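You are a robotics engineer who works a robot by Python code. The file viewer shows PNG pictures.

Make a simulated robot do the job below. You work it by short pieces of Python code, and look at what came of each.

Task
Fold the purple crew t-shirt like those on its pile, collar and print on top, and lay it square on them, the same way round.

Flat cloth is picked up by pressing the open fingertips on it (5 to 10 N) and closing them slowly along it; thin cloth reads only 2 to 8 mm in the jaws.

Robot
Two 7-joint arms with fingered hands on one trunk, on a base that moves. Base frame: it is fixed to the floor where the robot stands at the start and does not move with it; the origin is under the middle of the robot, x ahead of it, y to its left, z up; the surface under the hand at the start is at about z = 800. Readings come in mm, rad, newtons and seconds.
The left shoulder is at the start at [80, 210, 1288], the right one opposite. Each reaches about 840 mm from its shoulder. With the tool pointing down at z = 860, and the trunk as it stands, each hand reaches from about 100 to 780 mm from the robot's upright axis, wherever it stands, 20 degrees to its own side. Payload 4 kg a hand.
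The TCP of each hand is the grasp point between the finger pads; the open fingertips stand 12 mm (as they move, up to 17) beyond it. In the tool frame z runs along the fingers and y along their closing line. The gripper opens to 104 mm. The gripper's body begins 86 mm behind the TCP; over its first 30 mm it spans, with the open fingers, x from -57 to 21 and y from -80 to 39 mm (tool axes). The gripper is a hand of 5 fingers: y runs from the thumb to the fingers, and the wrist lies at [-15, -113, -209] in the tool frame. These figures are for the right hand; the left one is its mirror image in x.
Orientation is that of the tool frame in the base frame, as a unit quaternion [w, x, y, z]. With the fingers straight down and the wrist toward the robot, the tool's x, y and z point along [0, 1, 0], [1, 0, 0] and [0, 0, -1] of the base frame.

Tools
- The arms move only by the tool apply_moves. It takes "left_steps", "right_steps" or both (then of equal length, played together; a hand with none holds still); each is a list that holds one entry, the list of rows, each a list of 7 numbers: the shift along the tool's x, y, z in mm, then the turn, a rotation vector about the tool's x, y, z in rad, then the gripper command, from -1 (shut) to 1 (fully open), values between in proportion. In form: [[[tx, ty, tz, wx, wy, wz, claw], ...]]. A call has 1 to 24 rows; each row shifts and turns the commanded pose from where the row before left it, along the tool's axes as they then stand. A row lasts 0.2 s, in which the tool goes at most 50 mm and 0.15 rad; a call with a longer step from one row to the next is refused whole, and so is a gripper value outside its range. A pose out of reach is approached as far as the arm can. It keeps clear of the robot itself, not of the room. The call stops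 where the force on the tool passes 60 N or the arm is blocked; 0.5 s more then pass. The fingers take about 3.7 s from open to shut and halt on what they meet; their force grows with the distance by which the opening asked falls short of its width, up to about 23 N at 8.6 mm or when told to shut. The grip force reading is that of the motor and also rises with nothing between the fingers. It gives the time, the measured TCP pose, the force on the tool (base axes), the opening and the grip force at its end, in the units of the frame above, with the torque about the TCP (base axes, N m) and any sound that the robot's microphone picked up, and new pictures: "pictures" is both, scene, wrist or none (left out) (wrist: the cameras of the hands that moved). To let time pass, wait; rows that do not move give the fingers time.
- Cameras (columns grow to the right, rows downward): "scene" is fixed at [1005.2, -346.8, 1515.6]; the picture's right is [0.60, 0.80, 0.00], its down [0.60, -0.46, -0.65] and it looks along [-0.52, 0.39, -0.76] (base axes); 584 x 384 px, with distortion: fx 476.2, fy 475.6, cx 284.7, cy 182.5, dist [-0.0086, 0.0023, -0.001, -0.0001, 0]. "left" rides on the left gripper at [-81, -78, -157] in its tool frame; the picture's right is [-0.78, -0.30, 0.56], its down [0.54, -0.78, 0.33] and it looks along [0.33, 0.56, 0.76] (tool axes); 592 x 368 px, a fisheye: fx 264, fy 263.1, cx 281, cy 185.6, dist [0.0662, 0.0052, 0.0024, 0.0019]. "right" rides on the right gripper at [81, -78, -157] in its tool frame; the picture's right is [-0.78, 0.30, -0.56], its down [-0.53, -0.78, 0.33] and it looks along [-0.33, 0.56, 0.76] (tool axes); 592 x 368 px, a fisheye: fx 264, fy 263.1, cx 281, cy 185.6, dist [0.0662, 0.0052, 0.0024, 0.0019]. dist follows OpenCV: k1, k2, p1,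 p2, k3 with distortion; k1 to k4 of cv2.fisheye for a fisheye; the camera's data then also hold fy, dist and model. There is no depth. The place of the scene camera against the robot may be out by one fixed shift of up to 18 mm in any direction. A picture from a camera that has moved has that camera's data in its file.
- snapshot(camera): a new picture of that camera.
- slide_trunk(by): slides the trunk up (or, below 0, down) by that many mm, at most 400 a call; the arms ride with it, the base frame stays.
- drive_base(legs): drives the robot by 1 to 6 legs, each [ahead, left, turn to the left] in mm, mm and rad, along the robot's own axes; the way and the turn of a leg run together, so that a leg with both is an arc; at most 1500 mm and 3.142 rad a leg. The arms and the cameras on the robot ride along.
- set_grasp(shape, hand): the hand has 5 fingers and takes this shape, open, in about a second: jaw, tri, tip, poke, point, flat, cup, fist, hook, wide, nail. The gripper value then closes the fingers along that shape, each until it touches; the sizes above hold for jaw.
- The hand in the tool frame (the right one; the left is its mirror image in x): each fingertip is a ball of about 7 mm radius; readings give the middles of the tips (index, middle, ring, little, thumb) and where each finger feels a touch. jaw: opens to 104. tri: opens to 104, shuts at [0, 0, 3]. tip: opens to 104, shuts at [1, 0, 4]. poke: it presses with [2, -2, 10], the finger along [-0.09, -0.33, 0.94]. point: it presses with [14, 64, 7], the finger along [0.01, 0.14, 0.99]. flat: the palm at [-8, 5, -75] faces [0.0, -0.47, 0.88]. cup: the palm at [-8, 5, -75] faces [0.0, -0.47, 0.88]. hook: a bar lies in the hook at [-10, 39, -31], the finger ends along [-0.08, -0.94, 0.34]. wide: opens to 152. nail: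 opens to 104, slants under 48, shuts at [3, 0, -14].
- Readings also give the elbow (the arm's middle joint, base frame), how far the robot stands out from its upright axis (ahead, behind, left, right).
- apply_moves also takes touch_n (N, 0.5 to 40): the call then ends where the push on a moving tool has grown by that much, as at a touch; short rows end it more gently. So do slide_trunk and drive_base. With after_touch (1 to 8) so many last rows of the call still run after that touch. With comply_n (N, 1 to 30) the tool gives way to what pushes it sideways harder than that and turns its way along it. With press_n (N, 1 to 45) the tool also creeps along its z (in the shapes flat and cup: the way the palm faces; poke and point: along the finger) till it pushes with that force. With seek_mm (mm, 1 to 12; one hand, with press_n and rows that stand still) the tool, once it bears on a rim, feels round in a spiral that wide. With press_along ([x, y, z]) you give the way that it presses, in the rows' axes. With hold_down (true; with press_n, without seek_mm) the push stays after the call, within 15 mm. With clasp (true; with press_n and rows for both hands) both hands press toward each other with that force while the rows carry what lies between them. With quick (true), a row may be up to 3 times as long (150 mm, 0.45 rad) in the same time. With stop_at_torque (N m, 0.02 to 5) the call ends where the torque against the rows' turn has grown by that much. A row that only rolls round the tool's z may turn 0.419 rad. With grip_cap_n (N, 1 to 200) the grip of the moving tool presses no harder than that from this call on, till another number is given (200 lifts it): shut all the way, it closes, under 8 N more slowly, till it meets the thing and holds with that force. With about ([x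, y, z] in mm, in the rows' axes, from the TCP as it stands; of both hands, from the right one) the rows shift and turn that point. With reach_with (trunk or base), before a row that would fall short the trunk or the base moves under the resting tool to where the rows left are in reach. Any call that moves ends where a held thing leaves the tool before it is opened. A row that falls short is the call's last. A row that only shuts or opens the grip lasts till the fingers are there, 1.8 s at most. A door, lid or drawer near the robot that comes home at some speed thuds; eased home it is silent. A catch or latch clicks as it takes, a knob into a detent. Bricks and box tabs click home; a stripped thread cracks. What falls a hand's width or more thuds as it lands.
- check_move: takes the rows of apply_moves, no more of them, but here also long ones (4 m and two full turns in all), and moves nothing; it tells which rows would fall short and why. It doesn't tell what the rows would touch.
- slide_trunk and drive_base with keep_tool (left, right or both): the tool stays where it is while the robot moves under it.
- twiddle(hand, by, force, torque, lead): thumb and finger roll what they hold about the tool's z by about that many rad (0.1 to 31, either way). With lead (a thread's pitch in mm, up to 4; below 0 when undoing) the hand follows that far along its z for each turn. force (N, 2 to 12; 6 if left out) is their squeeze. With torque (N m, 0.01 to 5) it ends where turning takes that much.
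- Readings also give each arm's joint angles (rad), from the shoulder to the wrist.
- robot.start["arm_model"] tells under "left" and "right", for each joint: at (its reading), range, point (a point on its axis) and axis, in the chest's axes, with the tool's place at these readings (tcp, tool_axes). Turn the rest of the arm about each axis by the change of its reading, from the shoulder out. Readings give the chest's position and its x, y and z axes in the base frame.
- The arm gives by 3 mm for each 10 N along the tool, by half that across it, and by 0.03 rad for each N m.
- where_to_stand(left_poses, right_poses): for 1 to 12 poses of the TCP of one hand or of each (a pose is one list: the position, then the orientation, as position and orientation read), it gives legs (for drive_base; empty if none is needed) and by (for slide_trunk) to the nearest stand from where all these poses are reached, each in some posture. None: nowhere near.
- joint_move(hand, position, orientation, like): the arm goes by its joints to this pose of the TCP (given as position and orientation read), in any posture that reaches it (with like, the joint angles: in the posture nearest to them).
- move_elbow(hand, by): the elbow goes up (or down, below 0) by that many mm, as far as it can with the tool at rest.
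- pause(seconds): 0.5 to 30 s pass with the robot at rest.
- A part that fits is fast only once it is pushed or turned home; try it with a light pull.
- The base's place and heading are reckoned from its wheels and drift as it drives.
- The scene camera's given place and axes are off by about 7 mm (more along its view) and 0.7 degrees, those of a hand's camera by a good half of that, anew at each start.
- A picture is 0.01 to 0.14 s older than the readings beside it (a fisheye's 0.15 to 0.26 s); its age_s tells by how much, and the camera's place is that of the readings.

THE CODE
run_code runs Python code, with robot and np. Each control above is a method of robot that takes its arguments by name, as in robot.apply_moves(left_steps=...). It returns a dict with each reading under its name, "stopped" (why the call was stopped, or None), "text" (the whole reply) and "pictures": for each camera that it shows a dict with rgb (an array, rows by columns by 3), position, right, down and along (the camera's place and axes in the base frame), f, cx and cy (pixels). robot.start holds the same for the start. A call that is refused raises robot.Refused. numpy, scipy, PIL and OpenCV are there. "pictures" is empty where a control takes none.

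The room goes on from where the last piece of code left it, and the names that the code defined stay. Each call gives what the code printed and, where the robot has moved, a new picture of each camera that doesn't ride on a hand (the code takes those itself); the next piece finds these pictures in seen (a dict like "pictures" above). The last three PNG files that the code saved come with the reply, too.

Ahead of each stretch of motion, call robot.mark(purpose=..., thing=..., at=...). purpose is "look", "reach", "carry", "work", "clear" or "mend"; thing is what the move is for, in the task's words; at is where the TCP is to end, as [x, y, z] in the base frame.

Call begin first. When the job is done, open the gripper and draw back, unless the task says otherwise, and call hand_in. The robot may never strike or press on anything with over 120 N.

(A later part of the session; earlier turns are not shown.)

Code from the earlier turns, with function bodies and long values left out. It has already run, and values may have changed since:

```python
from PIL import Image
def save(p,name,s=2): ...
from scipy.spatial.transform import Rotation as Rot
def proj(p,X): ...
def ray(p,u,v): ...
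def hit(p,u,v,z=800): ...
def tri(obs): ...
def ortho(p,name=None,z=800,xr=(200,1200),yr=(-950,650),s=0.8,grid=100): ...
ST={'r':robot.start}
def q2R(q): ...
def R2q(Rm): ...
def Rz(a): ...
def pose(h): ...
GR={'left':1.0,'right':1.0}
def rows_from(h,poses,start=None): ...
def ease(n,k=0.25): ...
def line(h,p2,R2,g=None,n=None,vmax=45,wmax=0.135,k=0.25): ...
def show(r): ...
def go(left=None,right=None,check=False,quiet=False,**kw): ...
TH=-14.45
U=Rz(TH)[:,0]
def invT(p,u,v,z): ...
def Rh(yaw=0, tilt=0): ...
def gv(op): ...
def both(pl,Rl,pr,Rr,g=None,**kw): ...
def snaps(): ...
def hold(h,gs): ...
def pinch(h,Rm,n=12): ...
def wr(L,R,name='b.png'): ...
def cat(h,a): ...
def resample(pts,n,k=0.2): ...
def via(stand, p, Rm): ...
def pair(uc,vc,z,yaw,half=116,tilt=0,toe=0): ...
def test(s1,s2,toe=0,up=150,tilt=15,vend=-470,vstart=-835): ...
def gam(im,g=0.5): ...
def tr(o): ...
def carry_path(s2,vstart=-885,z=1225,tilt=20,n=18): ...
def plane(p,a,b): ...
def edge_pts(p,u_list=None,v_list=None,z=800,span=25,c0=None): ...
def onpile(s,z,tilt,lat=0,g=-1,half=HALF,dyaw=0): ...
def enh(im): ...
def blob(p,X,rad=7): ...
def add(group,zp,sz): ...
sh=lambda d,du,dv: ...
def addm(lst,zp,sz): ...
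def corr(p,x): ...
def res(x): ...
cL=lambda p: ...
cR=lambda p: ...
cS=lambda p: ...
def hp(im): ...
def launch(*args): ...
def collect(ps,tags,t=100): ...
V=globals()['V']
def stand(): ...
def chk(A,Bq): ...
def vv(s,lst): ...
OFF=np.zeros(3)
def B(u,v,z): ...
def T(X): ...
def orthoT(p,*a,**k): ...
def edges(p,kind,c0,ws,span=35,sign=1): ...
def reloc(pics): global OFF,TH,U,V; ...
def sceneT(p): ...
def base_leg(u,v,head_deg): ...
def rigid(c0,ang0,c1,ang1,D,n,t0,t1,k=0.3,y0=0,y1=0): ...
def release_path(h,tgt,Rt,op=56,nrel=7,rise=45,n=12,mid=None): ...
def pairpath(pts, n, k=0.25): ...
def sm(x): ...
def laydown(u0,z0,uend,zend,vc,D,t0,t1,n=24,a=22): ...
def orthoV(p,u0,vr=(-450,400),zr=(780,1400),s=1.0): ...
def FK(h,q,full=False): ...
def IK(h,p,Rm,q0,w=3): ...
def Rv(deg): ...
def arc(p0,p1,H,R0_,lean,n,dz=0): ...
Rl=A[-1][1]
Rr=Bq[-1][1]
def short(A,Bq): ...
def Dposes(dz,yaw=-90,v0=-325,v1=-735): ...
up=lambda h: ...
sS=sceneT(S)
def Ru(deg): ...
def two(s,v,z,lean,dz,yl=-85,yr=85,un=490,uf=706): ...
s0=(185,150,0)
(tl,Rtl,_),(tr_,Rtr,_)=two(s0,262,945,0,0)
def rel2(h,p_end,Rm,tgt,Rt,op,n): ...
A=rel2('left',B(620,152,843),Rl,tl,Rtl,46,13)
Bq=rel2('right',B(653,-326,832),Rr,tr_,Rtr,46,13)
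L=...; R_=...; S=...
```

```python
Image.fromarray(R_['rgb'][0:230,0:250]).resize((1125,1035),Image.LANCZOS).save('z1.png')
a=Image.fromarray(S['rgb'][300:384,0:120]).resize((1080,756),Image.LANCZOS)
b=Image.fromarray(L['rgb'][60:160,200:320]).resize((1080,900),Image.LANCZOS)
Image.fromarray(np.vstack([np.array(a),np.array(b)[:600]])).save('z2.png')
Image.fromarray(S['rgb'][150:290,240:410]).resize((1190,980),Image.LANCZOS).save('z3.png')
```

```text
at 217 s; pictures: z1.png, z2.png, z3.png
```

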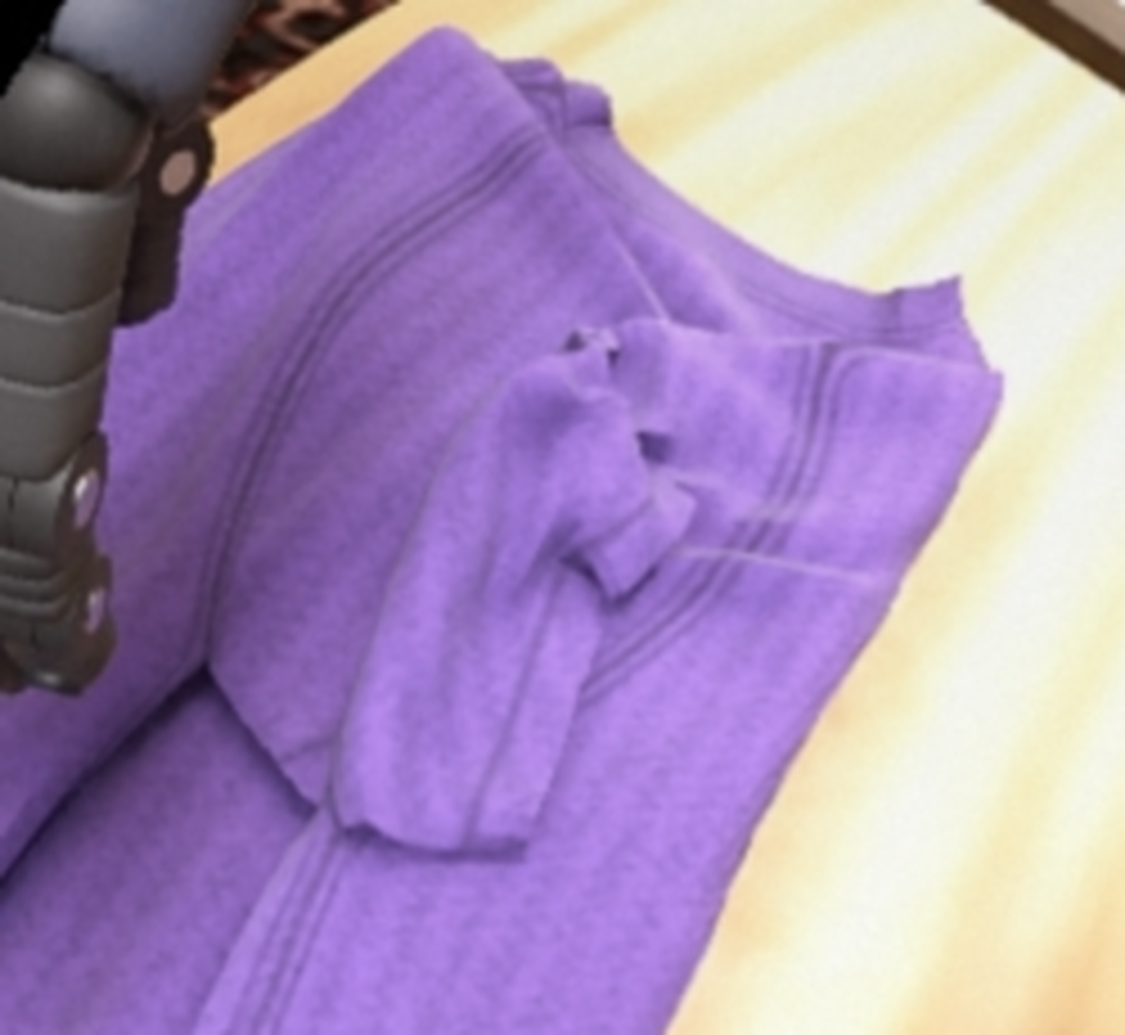

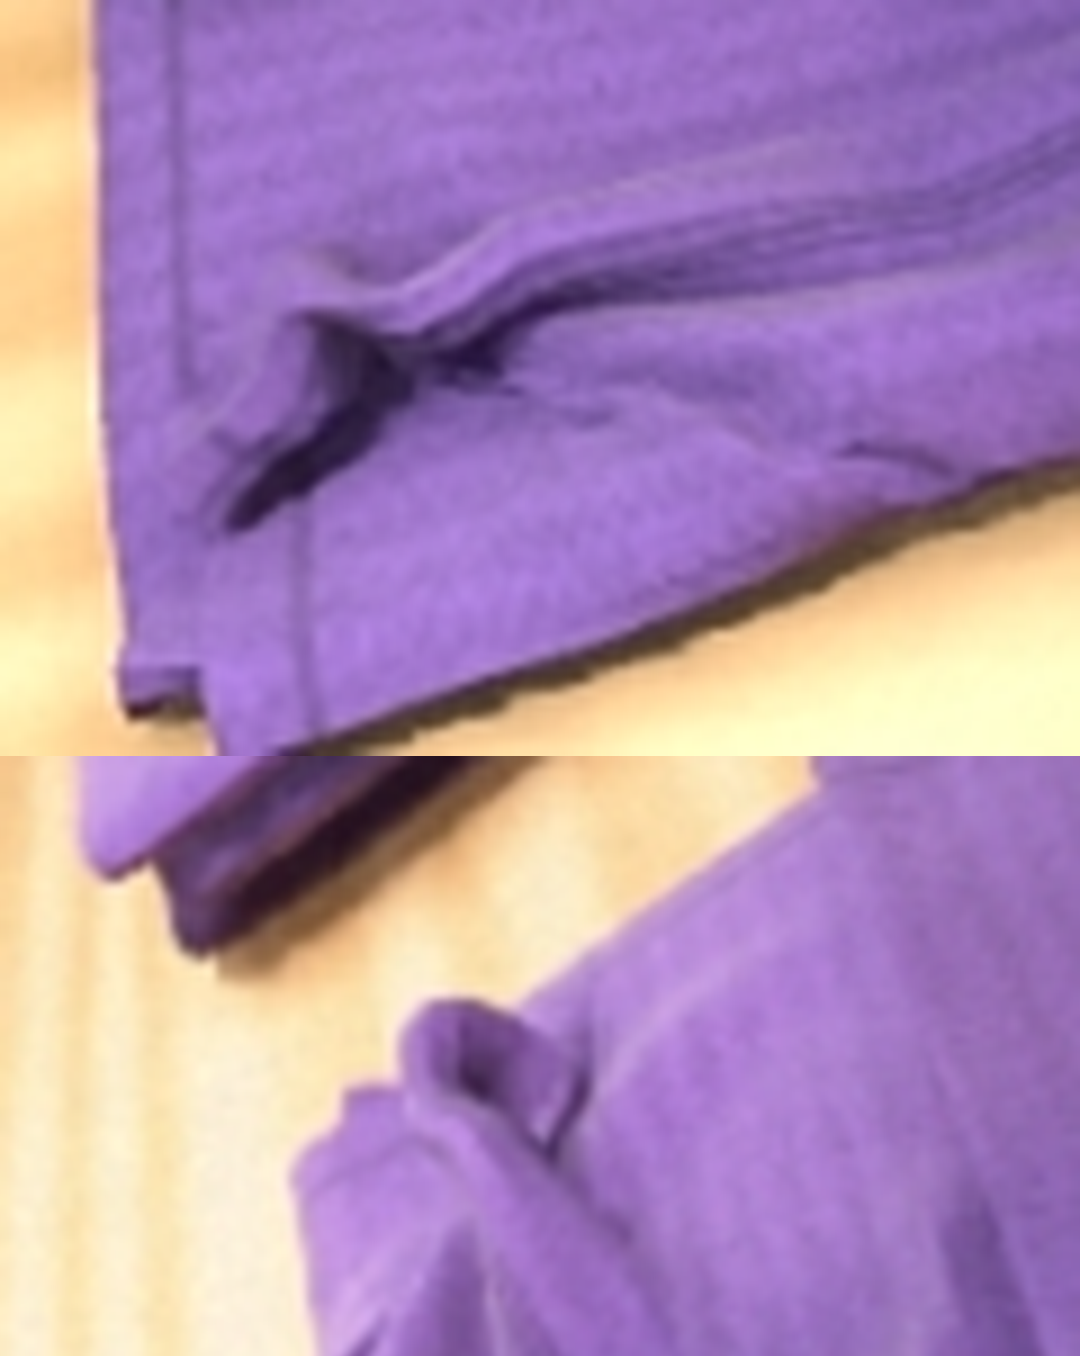

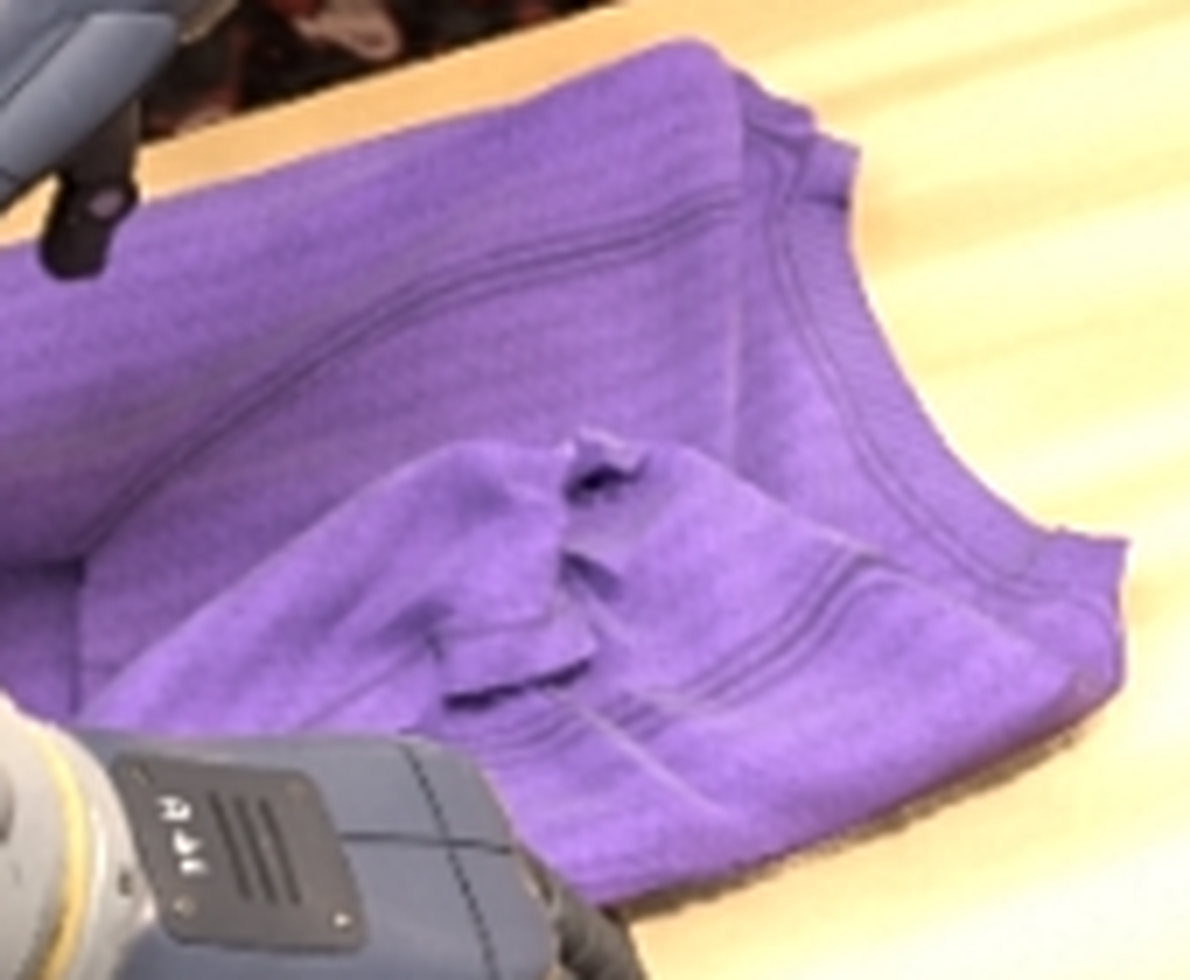

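```python
sS=sceneT(S); cl=cL(L); cr=cR(R_)
def zs(x,y): return (sS,240+x/7-0.5,150+y/7-0.5)
def zr(x,y): return (cr,x/4.5-0.5,y/4.5-0.5)
print('crumple');tr([zs(585,430),zr(600,332)])
print('cuff c1');tr([zs(597,655),zr(697,495)])
print('cuff c2');tr([zs(445,697),zr(612,600)])
print('far collar tip');tr([zs(1129,541),zr(960,277)])
print('far shoulder tip seam');tr([zs(865,555),zr(825,345)])
print('near shoulder tip seam');tr([zs(742,200),zr(535,135)])
print('near collar tip');tr([zs(860,150),zr(608,95)])
print('near armpit');tr([zs(82,558),zr(207,665)])
print('near armpit L');tr([zs(82,558),(cl,637/1.75-0.5,483/1.75-0.5)])
print('near armpit LR');tr([zr(207,665),(cl,637/1.75-0.5,483/1.75-0.5)])
print('hem loop');tr([(sS,310/9-.5,300+315/9-.5),(cl,200+455/9-.5,60+(1000-756)/9-.5)])
print('hem far corner back panel');tr([(sS,122/9-.5,300+700/9-.5),(cl,200+345/9-.5,60+(1092-756)/9-.5)])
print('near flap hem corner');tr([(sS,33/2-.5,592/2-.5),(cl,510/1.75-.5,103/1.75-.5)])
a=orthoT(cl,'o1.png',z=812,ur=(420,820),vr=(-560,150),s=1.6,grid=50)
a=orthoT(cr,'o2.png',z=812,ur=(420,820),vr=(-100,400),s=2,grid=50)
```

```text
crumple
[613. 185. 835.] [array([-0.1,  0.6]), array([-0.3, -0.9])]
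cuff c1
[661. 168. 812.] [array([ 0.2, -0.8]), array([0.2, 1.2])]
cuff c2
[658. 127. 809.] [array([ 0.1, -0.2]), array([0. , 0.3])]
far collar tip
[684. 309. 817.] [array([-0. , -0.1]), array([0. , 0.2])]
far shoulder tip seam
[663. 243. 817.] [array([-0. , -0.1]), array([0. , 0.1])]
near shoulder tip seam
[529. 276. 802.] [array([-0.1, -0.3]), array([0.2, 0.4])]
near collar tip
[531. 313. 805.] [array([0.2, 1.5]), array([-0.8, -1.7])]
near armpit
[581.  56. 805.] [array([ 0.1, -0.3]), array([0.1, 0.6])]
near armpit L
[583.  51. 810.] [array([-2.3, -0. ]), array([0. , 3.7])]
near armpit LR
[583.  51. 814.] [array([-3.1,  1.3]), array([-0.8,  3.2])]
hem loop
[ 654. -324.  833.] [array([-5.4, -3.8]), array([-0.2,  5.1])]
hem far corner back panel
[ 701. -362.  811.] [array([-4.5, -2.8]), array([-0.1,  3.5])]
near flap hem corner
[ 563. -353.  813.] [array([-3.6, -3.1]), array([-0.2,  3.9])]
at 217 s; pictures: o1.png, o2.png
```

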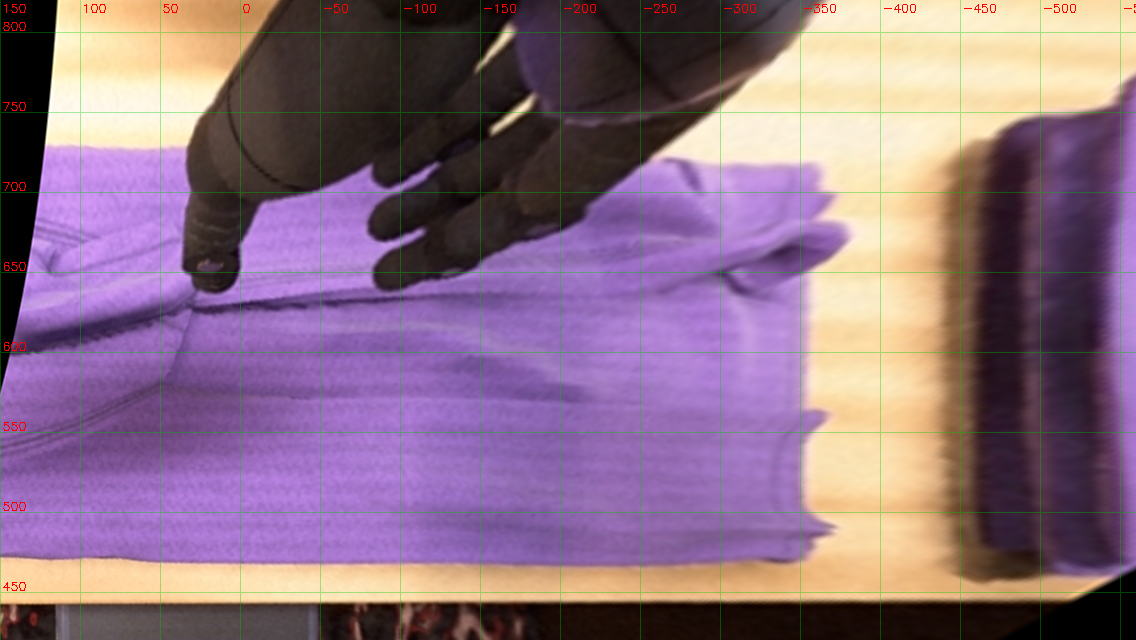

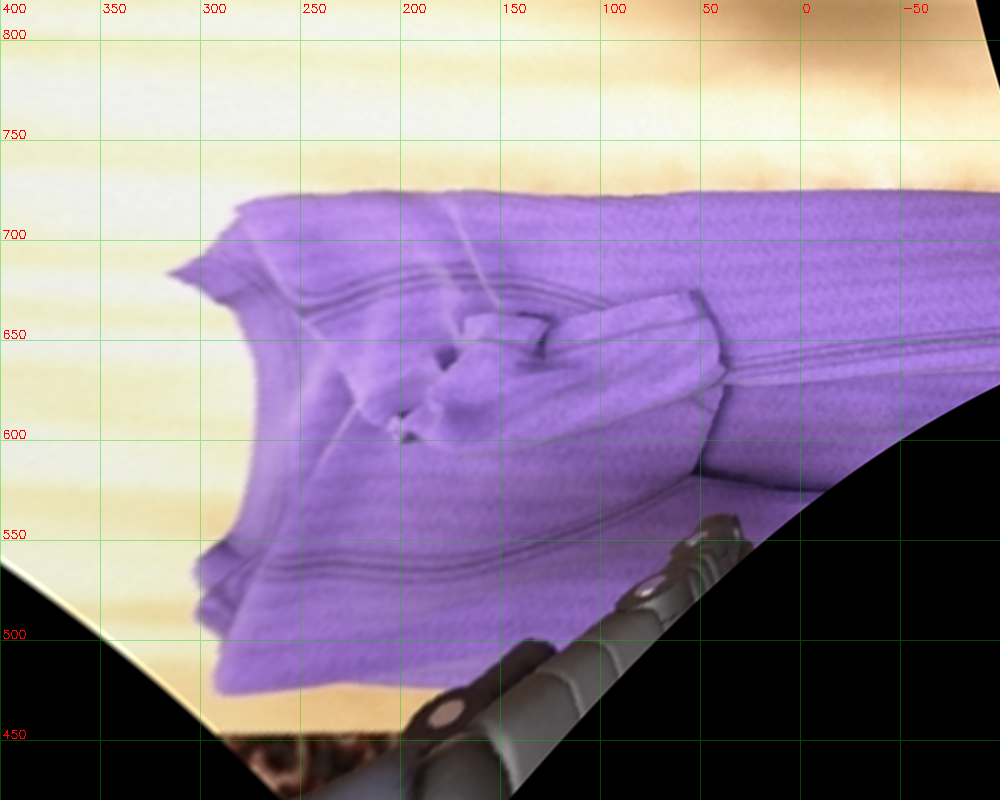

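```python
robot.mark(purpose='mend',thing='purple crew t-shirt',at=list(map(float,B(490,262,945))))
leg=base_leg(*s0); print(leg)
r=robot.drive_base(legs=[leg]); ST['r']=r; show(r); print(stand(), r['stands out'])
S,L,R_=snaps(); wr(L,R_)
reloc([cL(L),cR(R_)])
print(stand(),T(pose('left')[0]),T(pose('right')[0]))
a=orthoT(cL(L),None,z=810,ur=(420,800),vr=(-50,420),s=2,grid=50)
b=orthoT(cR(R_),None,z=810,ur=(420,800),vr=(-50,420),s=2,grid=50)
Image.fromarray(np.vstack([a,b])).save('o1.png')
```

```text
[-98.51340250881515, 240.4929391694426, -0.004594546505420127]
t 219.8 stopped None
  left [530.8, 137.9, 944.1] F [0.3, -0.1, 0.6] open 44.1 grip 0.2 elbow [275.0, 284.0, 1055.0]
  right [742.5, 88.5, 944.7] F [0.8, 3.7, -0.4] open 45.1 grip 0.0 elbow [432.0, -117.0, 1117.0]
(np.float64(189.0), np.float64(145.0), np.float64(0.5)) [590.0, 270.0, 290.0, 290.0]
reloc [-11.8  -0.9 -27.8] {np.int64(-920): (3, -12.2), np.int64(538): (12, 1.0), np.int64(443): (10, -0.3), np.int64(1196): (12, 1.4)}
(np.float64(182.0), np.float64(166.0), np.float64(-0.9)) [486.75123934 270.61792915 944.1       ] [704.07661477 265.42840192 944.7       ]
at 220 s; pictures: scene, b.png, o1.png
```

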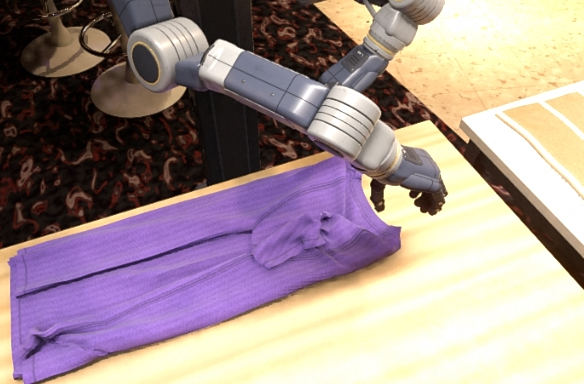

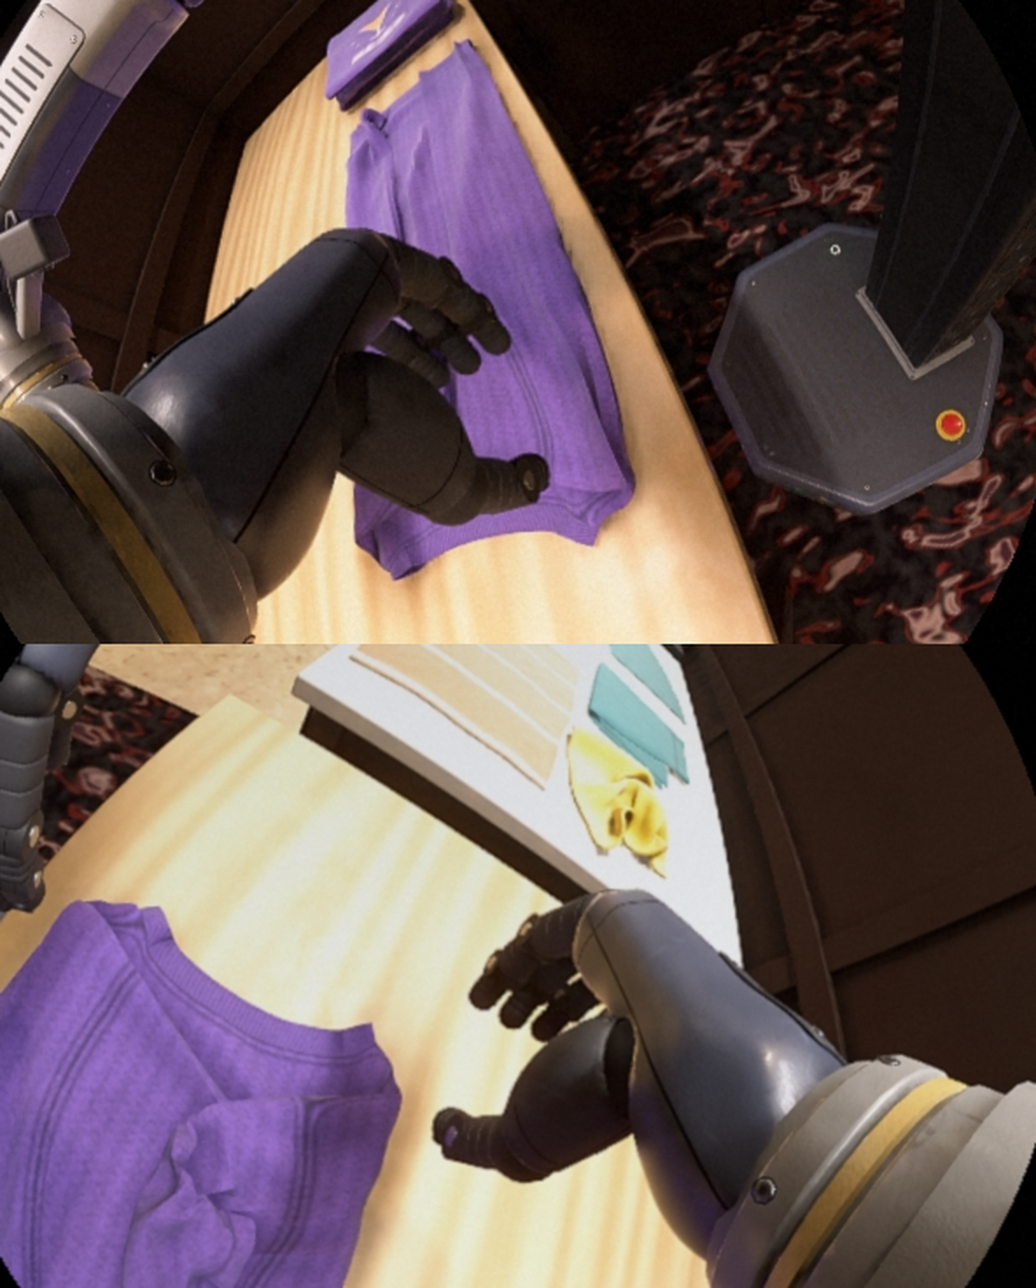

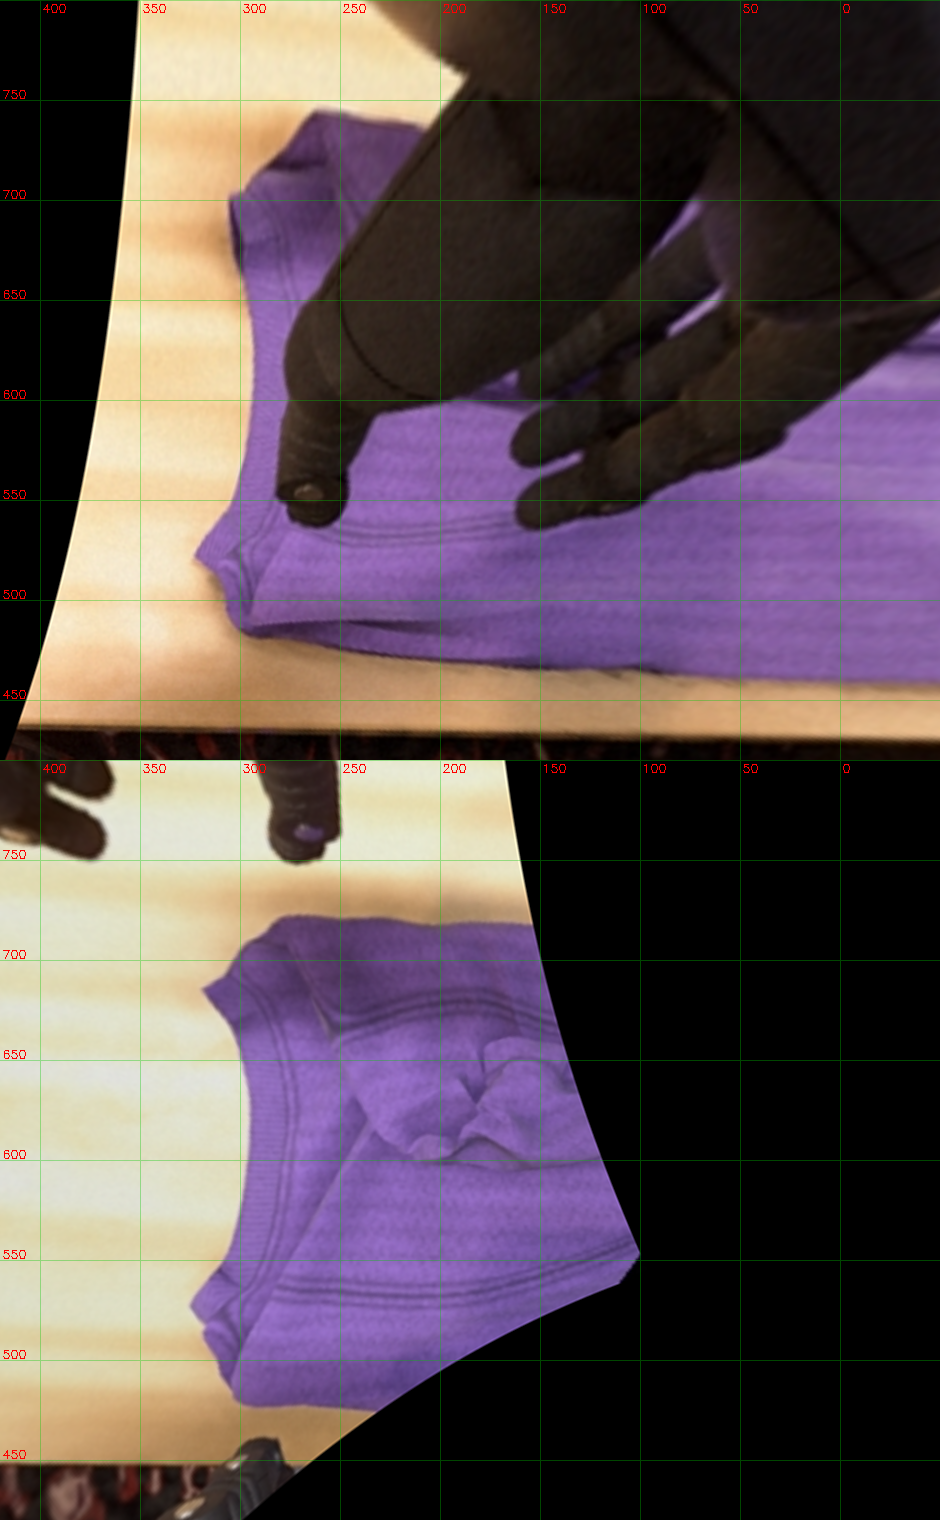

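```python
new=(TH,OFF.copy())
def setF(th,off):
    global TH,OFF,U,V
    TH=th; OFF=np.array([off[0],off[1],0.]); U=Rz(TH)[:,0]; V=Rz(TH)[:,1]
old=(-13.154798513980678,np.array([-5.26836528,-0.45449674,0.]))
setF(*old)
kw=dict(z=810,ur=(400,800),vr=(-560,420),s=1.15,grid=50)
a=orthoT(cl,None,**kw); b=orthoT(cL(L),None,**kw)
setF(*new); c=orthoT(cL(L),None,**kw)
Image.fromarray(np.vstack([a,b,c])).save('o1.png')
```

```text
at 220 s; pictures: o1.png
```

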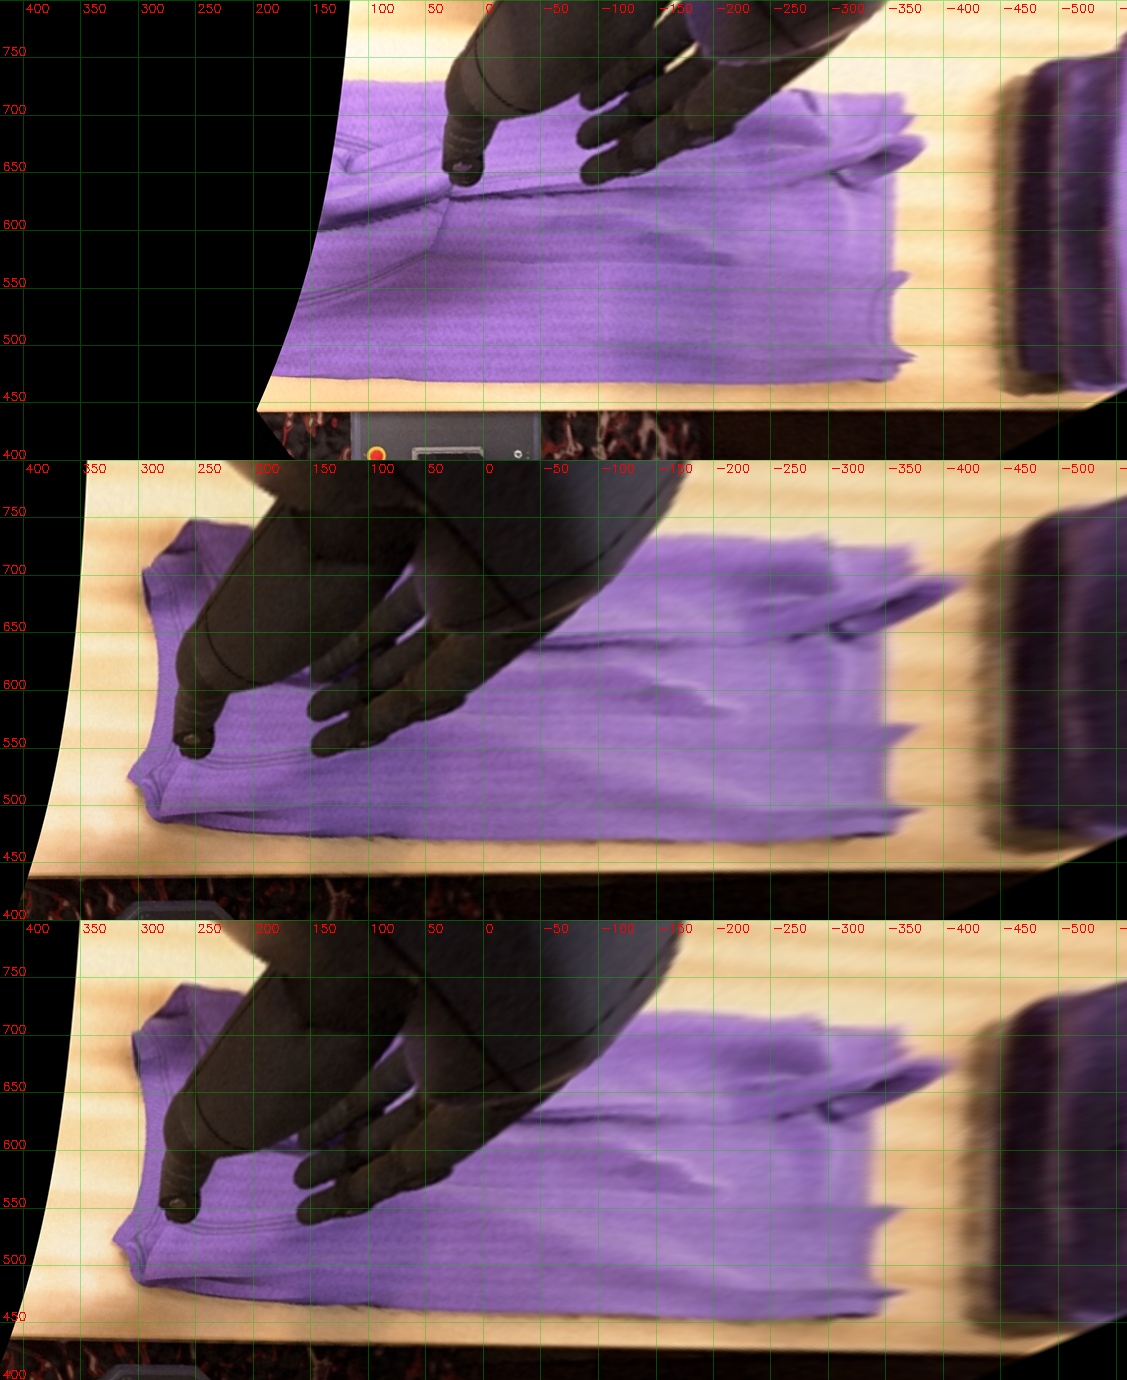

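```python
setF(*old)
print(stand(),T(pose('left')[0]),T(pose('right')[0]))
cl2=cL(L); cr2=cR(R_)
def pl_(x,y): return (cl2,x/1.75-.5,y/1.75-.5)
def pr_(x,y): return (cr2,x/1.75-.5,(y-644)/1.75-.5)
tr([pl_(596,546),pr_(160,908)]); tr([pl_(394,580),pr_(372,1024)]); tr([pl_(358,543),pr_(400,1098)]); tr([pl_(633,484),pr_(75,902)])
a=orthoT(cl2,None,z=814,ur=(440,760),vr=(180,350),s=3.5,grid=25)
b=orthoT(cr2,None,z=814,ur=(440,760),vr=(180,350),s=3.5,grid=25)
Image.fromarray(np.hstack([gam(a,.8),gam(b,.8)])).save('o1.png')
```

```text
(np.float64(189.0), np.float64(145.0), np.float64(0.5)) [490.51416704 256.72380286 944.1       ] [707.90148104 256.79938424 944.7       ]
[527. 312. 803.] [array([-0.8,  2.2]), array([-2.2,  1. ])]
[683. 300. 831.] [array([-0.4,  0.7]), array([-0.9,  0.5])]
[715. 263. 835.] [array([-0. ,  0.1]), array([-0.1,  0.1])]
[486. 283. 817.] [array([-0.3,  1.1]), array([-1.1,  0.4])]
at 220 s; pictures: o1.png
```

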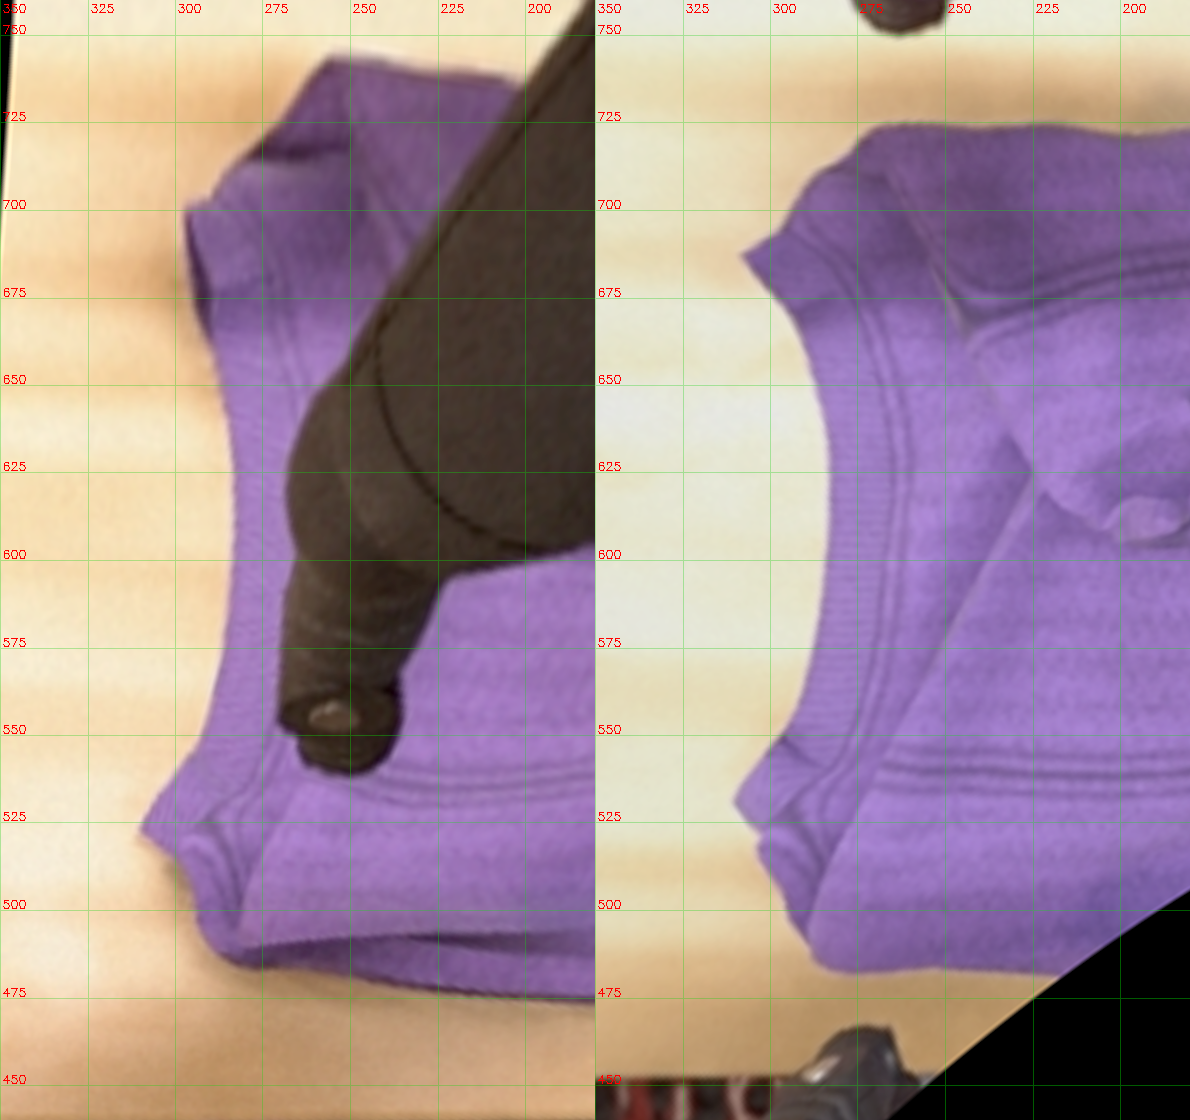

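```python
RL=Rh(-88,1.5); RR=Rh(85,1.5)
A,Bq=both(B(502,266,824),RL,B(699,259,824),RR,g=gv(33),n=6)
if chk(A,Bq):
    robot.mark(purpose='mend',thing='purple crew t-shirt',at=list(map(float,B(502,266,815))))
    r=go(A,Bq)
    r=go(hold('left',[GR['left']]*6),hold('right',[GR['right']]*6),press_n=7)
    print(T(pose('left')[0]),T(pose('right')[0]))
    S,L,R_=snaps(); wr(L,R_)
    Image.fromarray(S['rgb'][130:290,280:440]).resize((960,960),Image.LANCZOS).save('z1.png')
```

```text
every row is in reach
t 221.5 stopped None
  left [544.3, 143.7, 823.5] F [0.1, -1.1, -1.2] open 34.3 grip 0.0 elbow [281.0, 284.0, 1054.0]
  right [734.2, 92.5, 824.2] F [0.9, 1.9, 1.1] open 31.1 grip 0.0 elbow [434.0, -100.0, 1120.0]
t 223.2 stopped None
  left [544.1, 143.1, 815.3] F [0.1, -1.2, 8.2] open 33.6 grip 0.0 elbow [282.0, 284.0, 1053.0]
  right [734.4, 92.8, 815.5] F [-1.8, 1.5, 7.7] open 31.8 grip 0.2 elbow [439.0, -96.0, 1125.0]
[502.28172822 264.81419864 815.3       ] [699.03542944 259.14312676 815.5       ]
at 223 s; pictures: scene, b.png, z1.png
```

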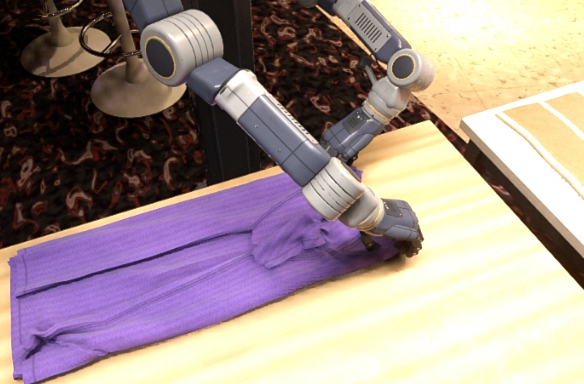

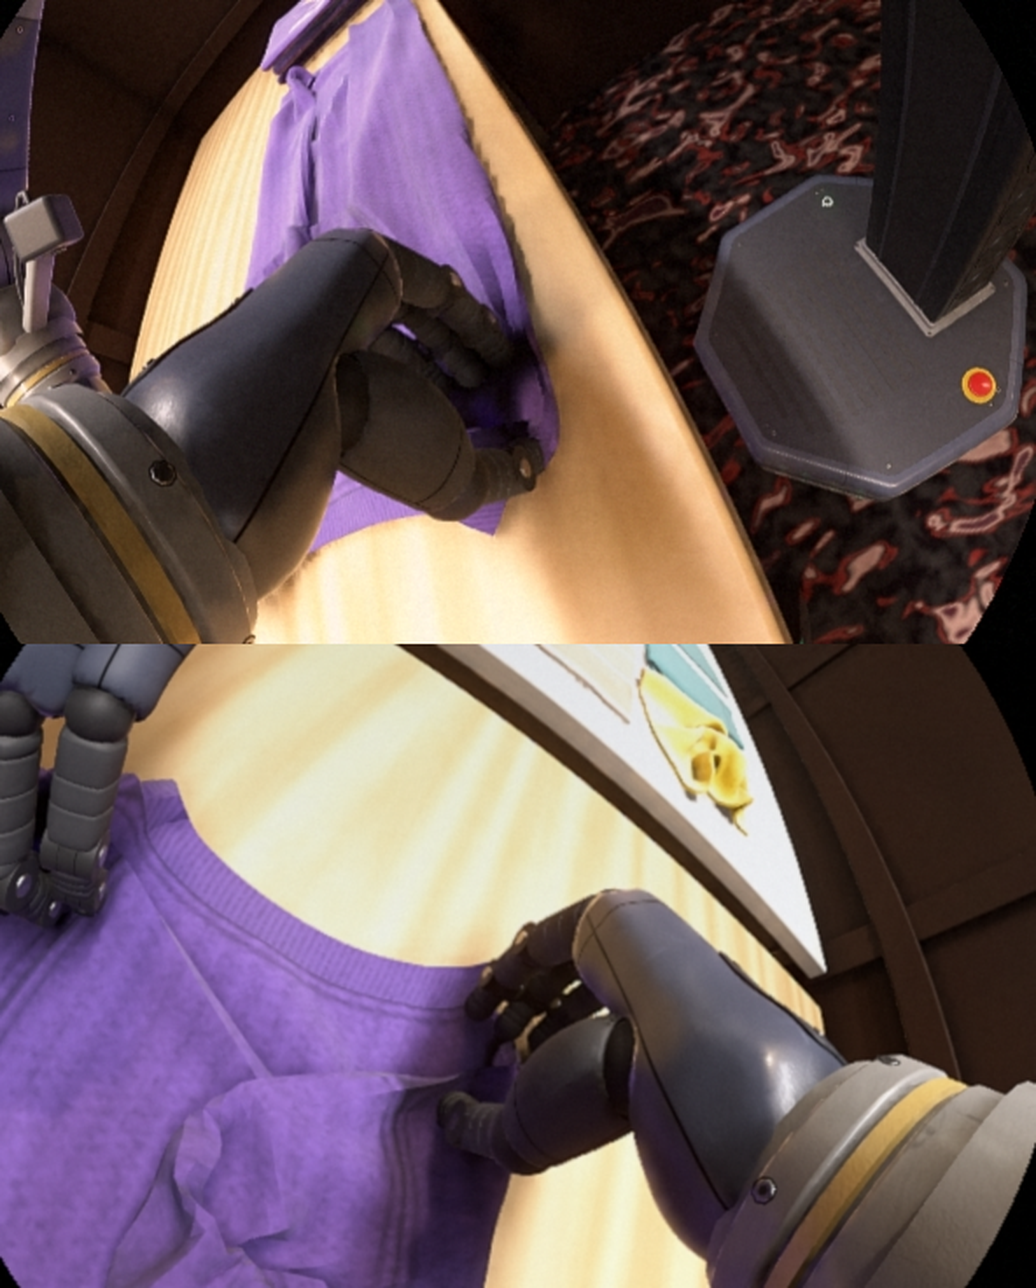

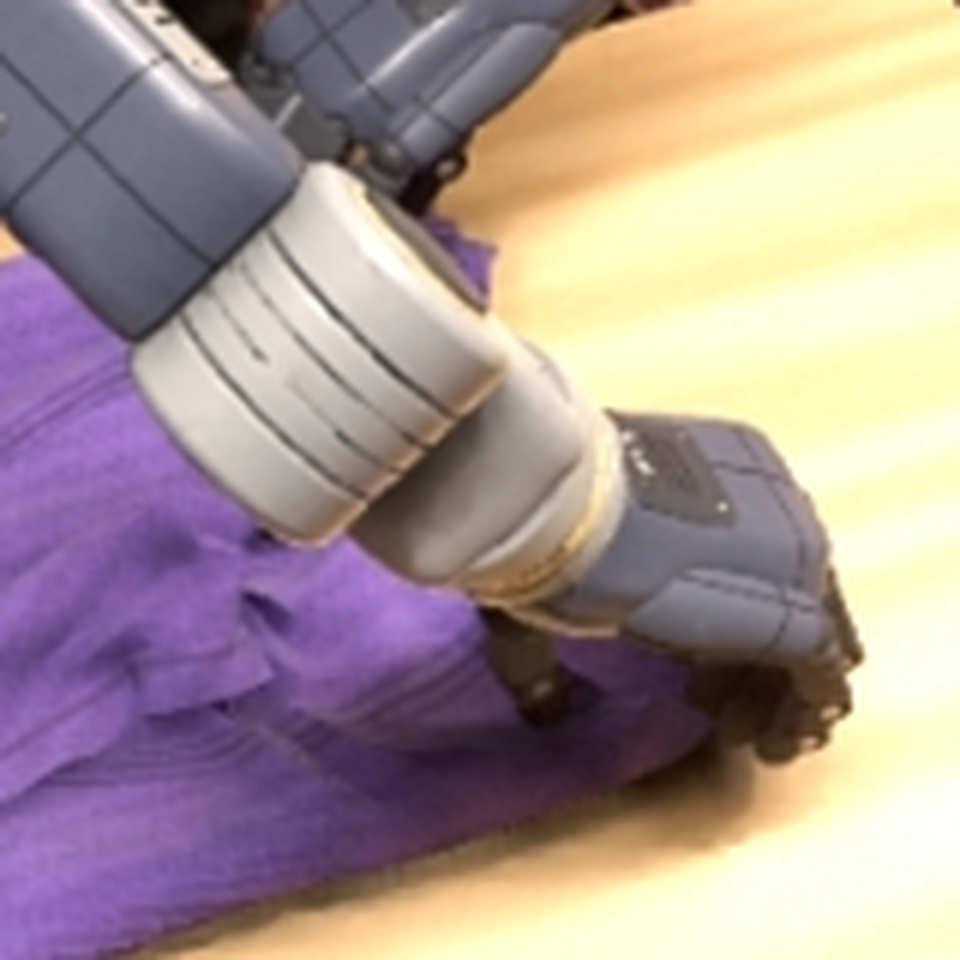

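```python
r=go(pinch('left',RL,8),pinch('right',RR,8),press_n=7)
print(T(pose('left')[0]),T(pose('right')[0]))
S,L,R_=snaps(); wr(L,R_)
b=orthoT(sceneT(S),'o1.png',z=808,ur=(420,900),vr=(-400,400),s=1.5,grid=50)
```

```text
t 228.1 stopped None
  left [545.5, 142.6, 814.8] F [1.1, -2.1, 5.8] open 3.8 grip 22.8 elbow [284.0, 284.1, 1053.0]
  right [736.1, 93.7, 811.8] F [2.0, 0.2, 6.3] open 2.4 grip 23.3 elbow [440.0, -95.0, 1126.0]
[503.75878183 264.64593509 814.8       ] [700.48599486 260.40640028 811.8       ]
at 228 s; pictures: scene, b.png, o1.png
```

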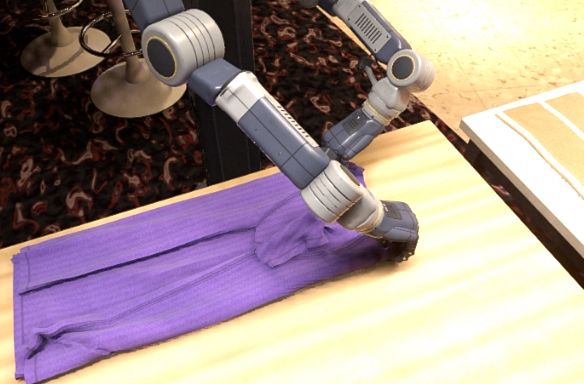

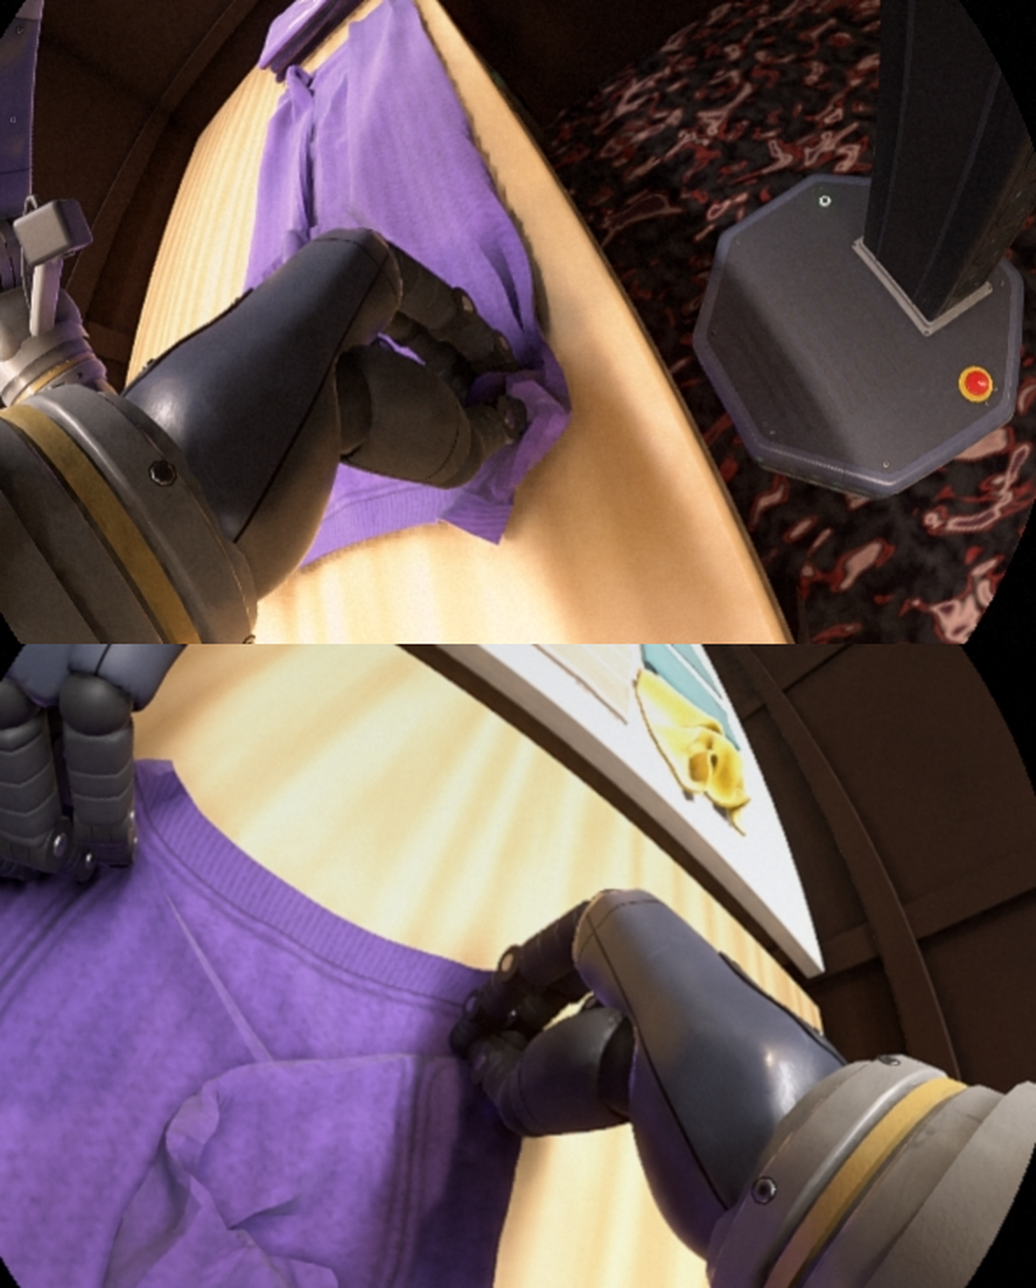

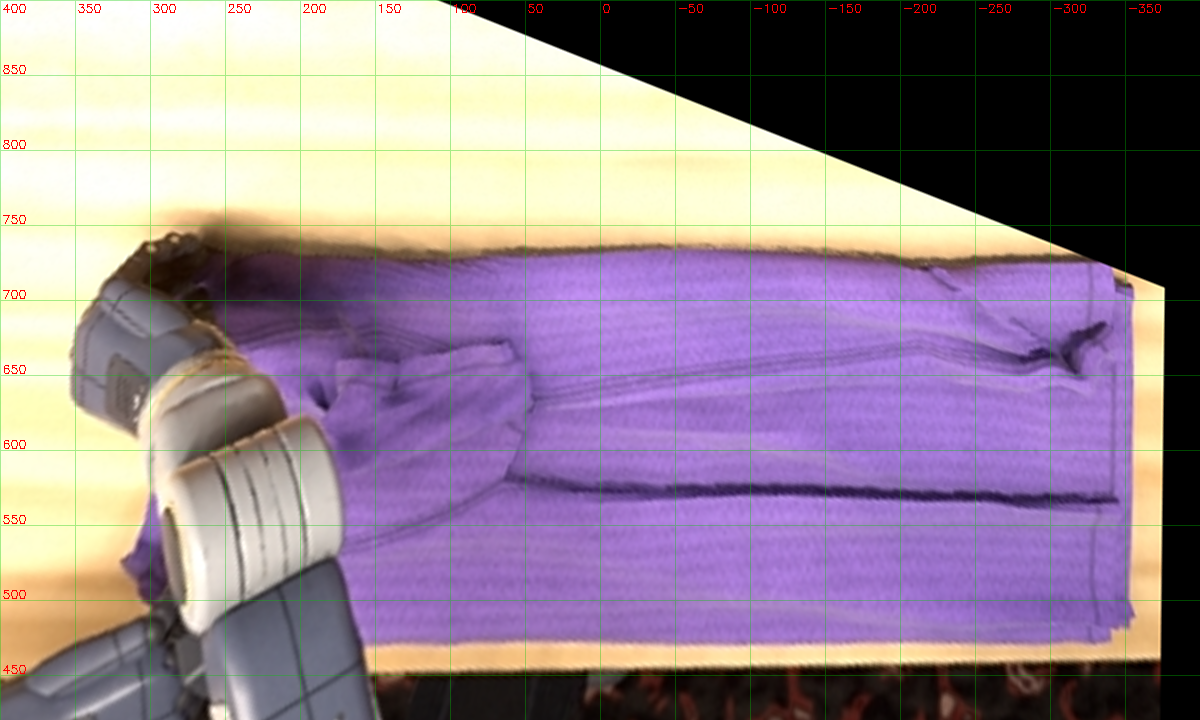

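```python
print(ST['r']['text'].split('left_joint')[0][-400:])
pl=T(pose('left')[0]); pr=T(pose('right')[0])
A=[(B(pl[0],pl[1]-0.6*h,pl[2]+h),RL,-1) for h in (4,14,28,40,45)]
Bq=[(B(pr[0],pr[1]-0.6*h,pr[2]+h+3*h/45),RR,-1) for h in (4,14,28,40,45)]
robot.mark(purpose='mend',thing='purple crew t-shirt',at=list(map(float,A[-1][0])))
r=go(A,Bq)
S,L,R_=snaps(); wr(L,R_)
Image.fromarray(gam(S['rgb'][130:290,280:440],.8)).resize((960,960),Image.LANCZOS).save('z1.png')
Image.fromarray(gam(L['rgb'][170:340,170:360],.7)).resize((1140,1020),Image.LANCZOS).save('z2.png')
```

```text
t: 228.1
left_position: [545.5, 142.6, 814.8]
left_orientation: [0.012, 0.995, -0.097, 0.0]
left_wrist_force: [1.1, -2.1, 5.8]
left_mean force: [-0.05, -0.92, 7.0]
left_torque: [0.13, -0.1, 0.06]
left_opening: 3.8
left_grasp_force: 22.8
left_shape: jaw
left_fingertips: [[-11.0, 8.2, 4.1], [9.9, 9.2, 2.4], [28.4, 4.1, 0.6], [43.0, 5.8, -12.5], [-3.2, -4.7, 1.1]]

t 229.7 stopped stopped in row 5 (right hand): the held thing left the tool; the commanded pose is now the measured one
  left [538.0, 117.0, 857.8] F [2.0, -0.9, 0.7] open 0.3 grip 22.9 elbow [279.0, 288.0, 1054.0]
  right [727.9, 66.9, 856.0] F [-0.4, 2.3, -0.5] open 1.0 grip 22.5 elbow [415.0, -119.0, 1104.0]
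at 230 s; pictures: scene, b.png, z1.png, z2.png
```

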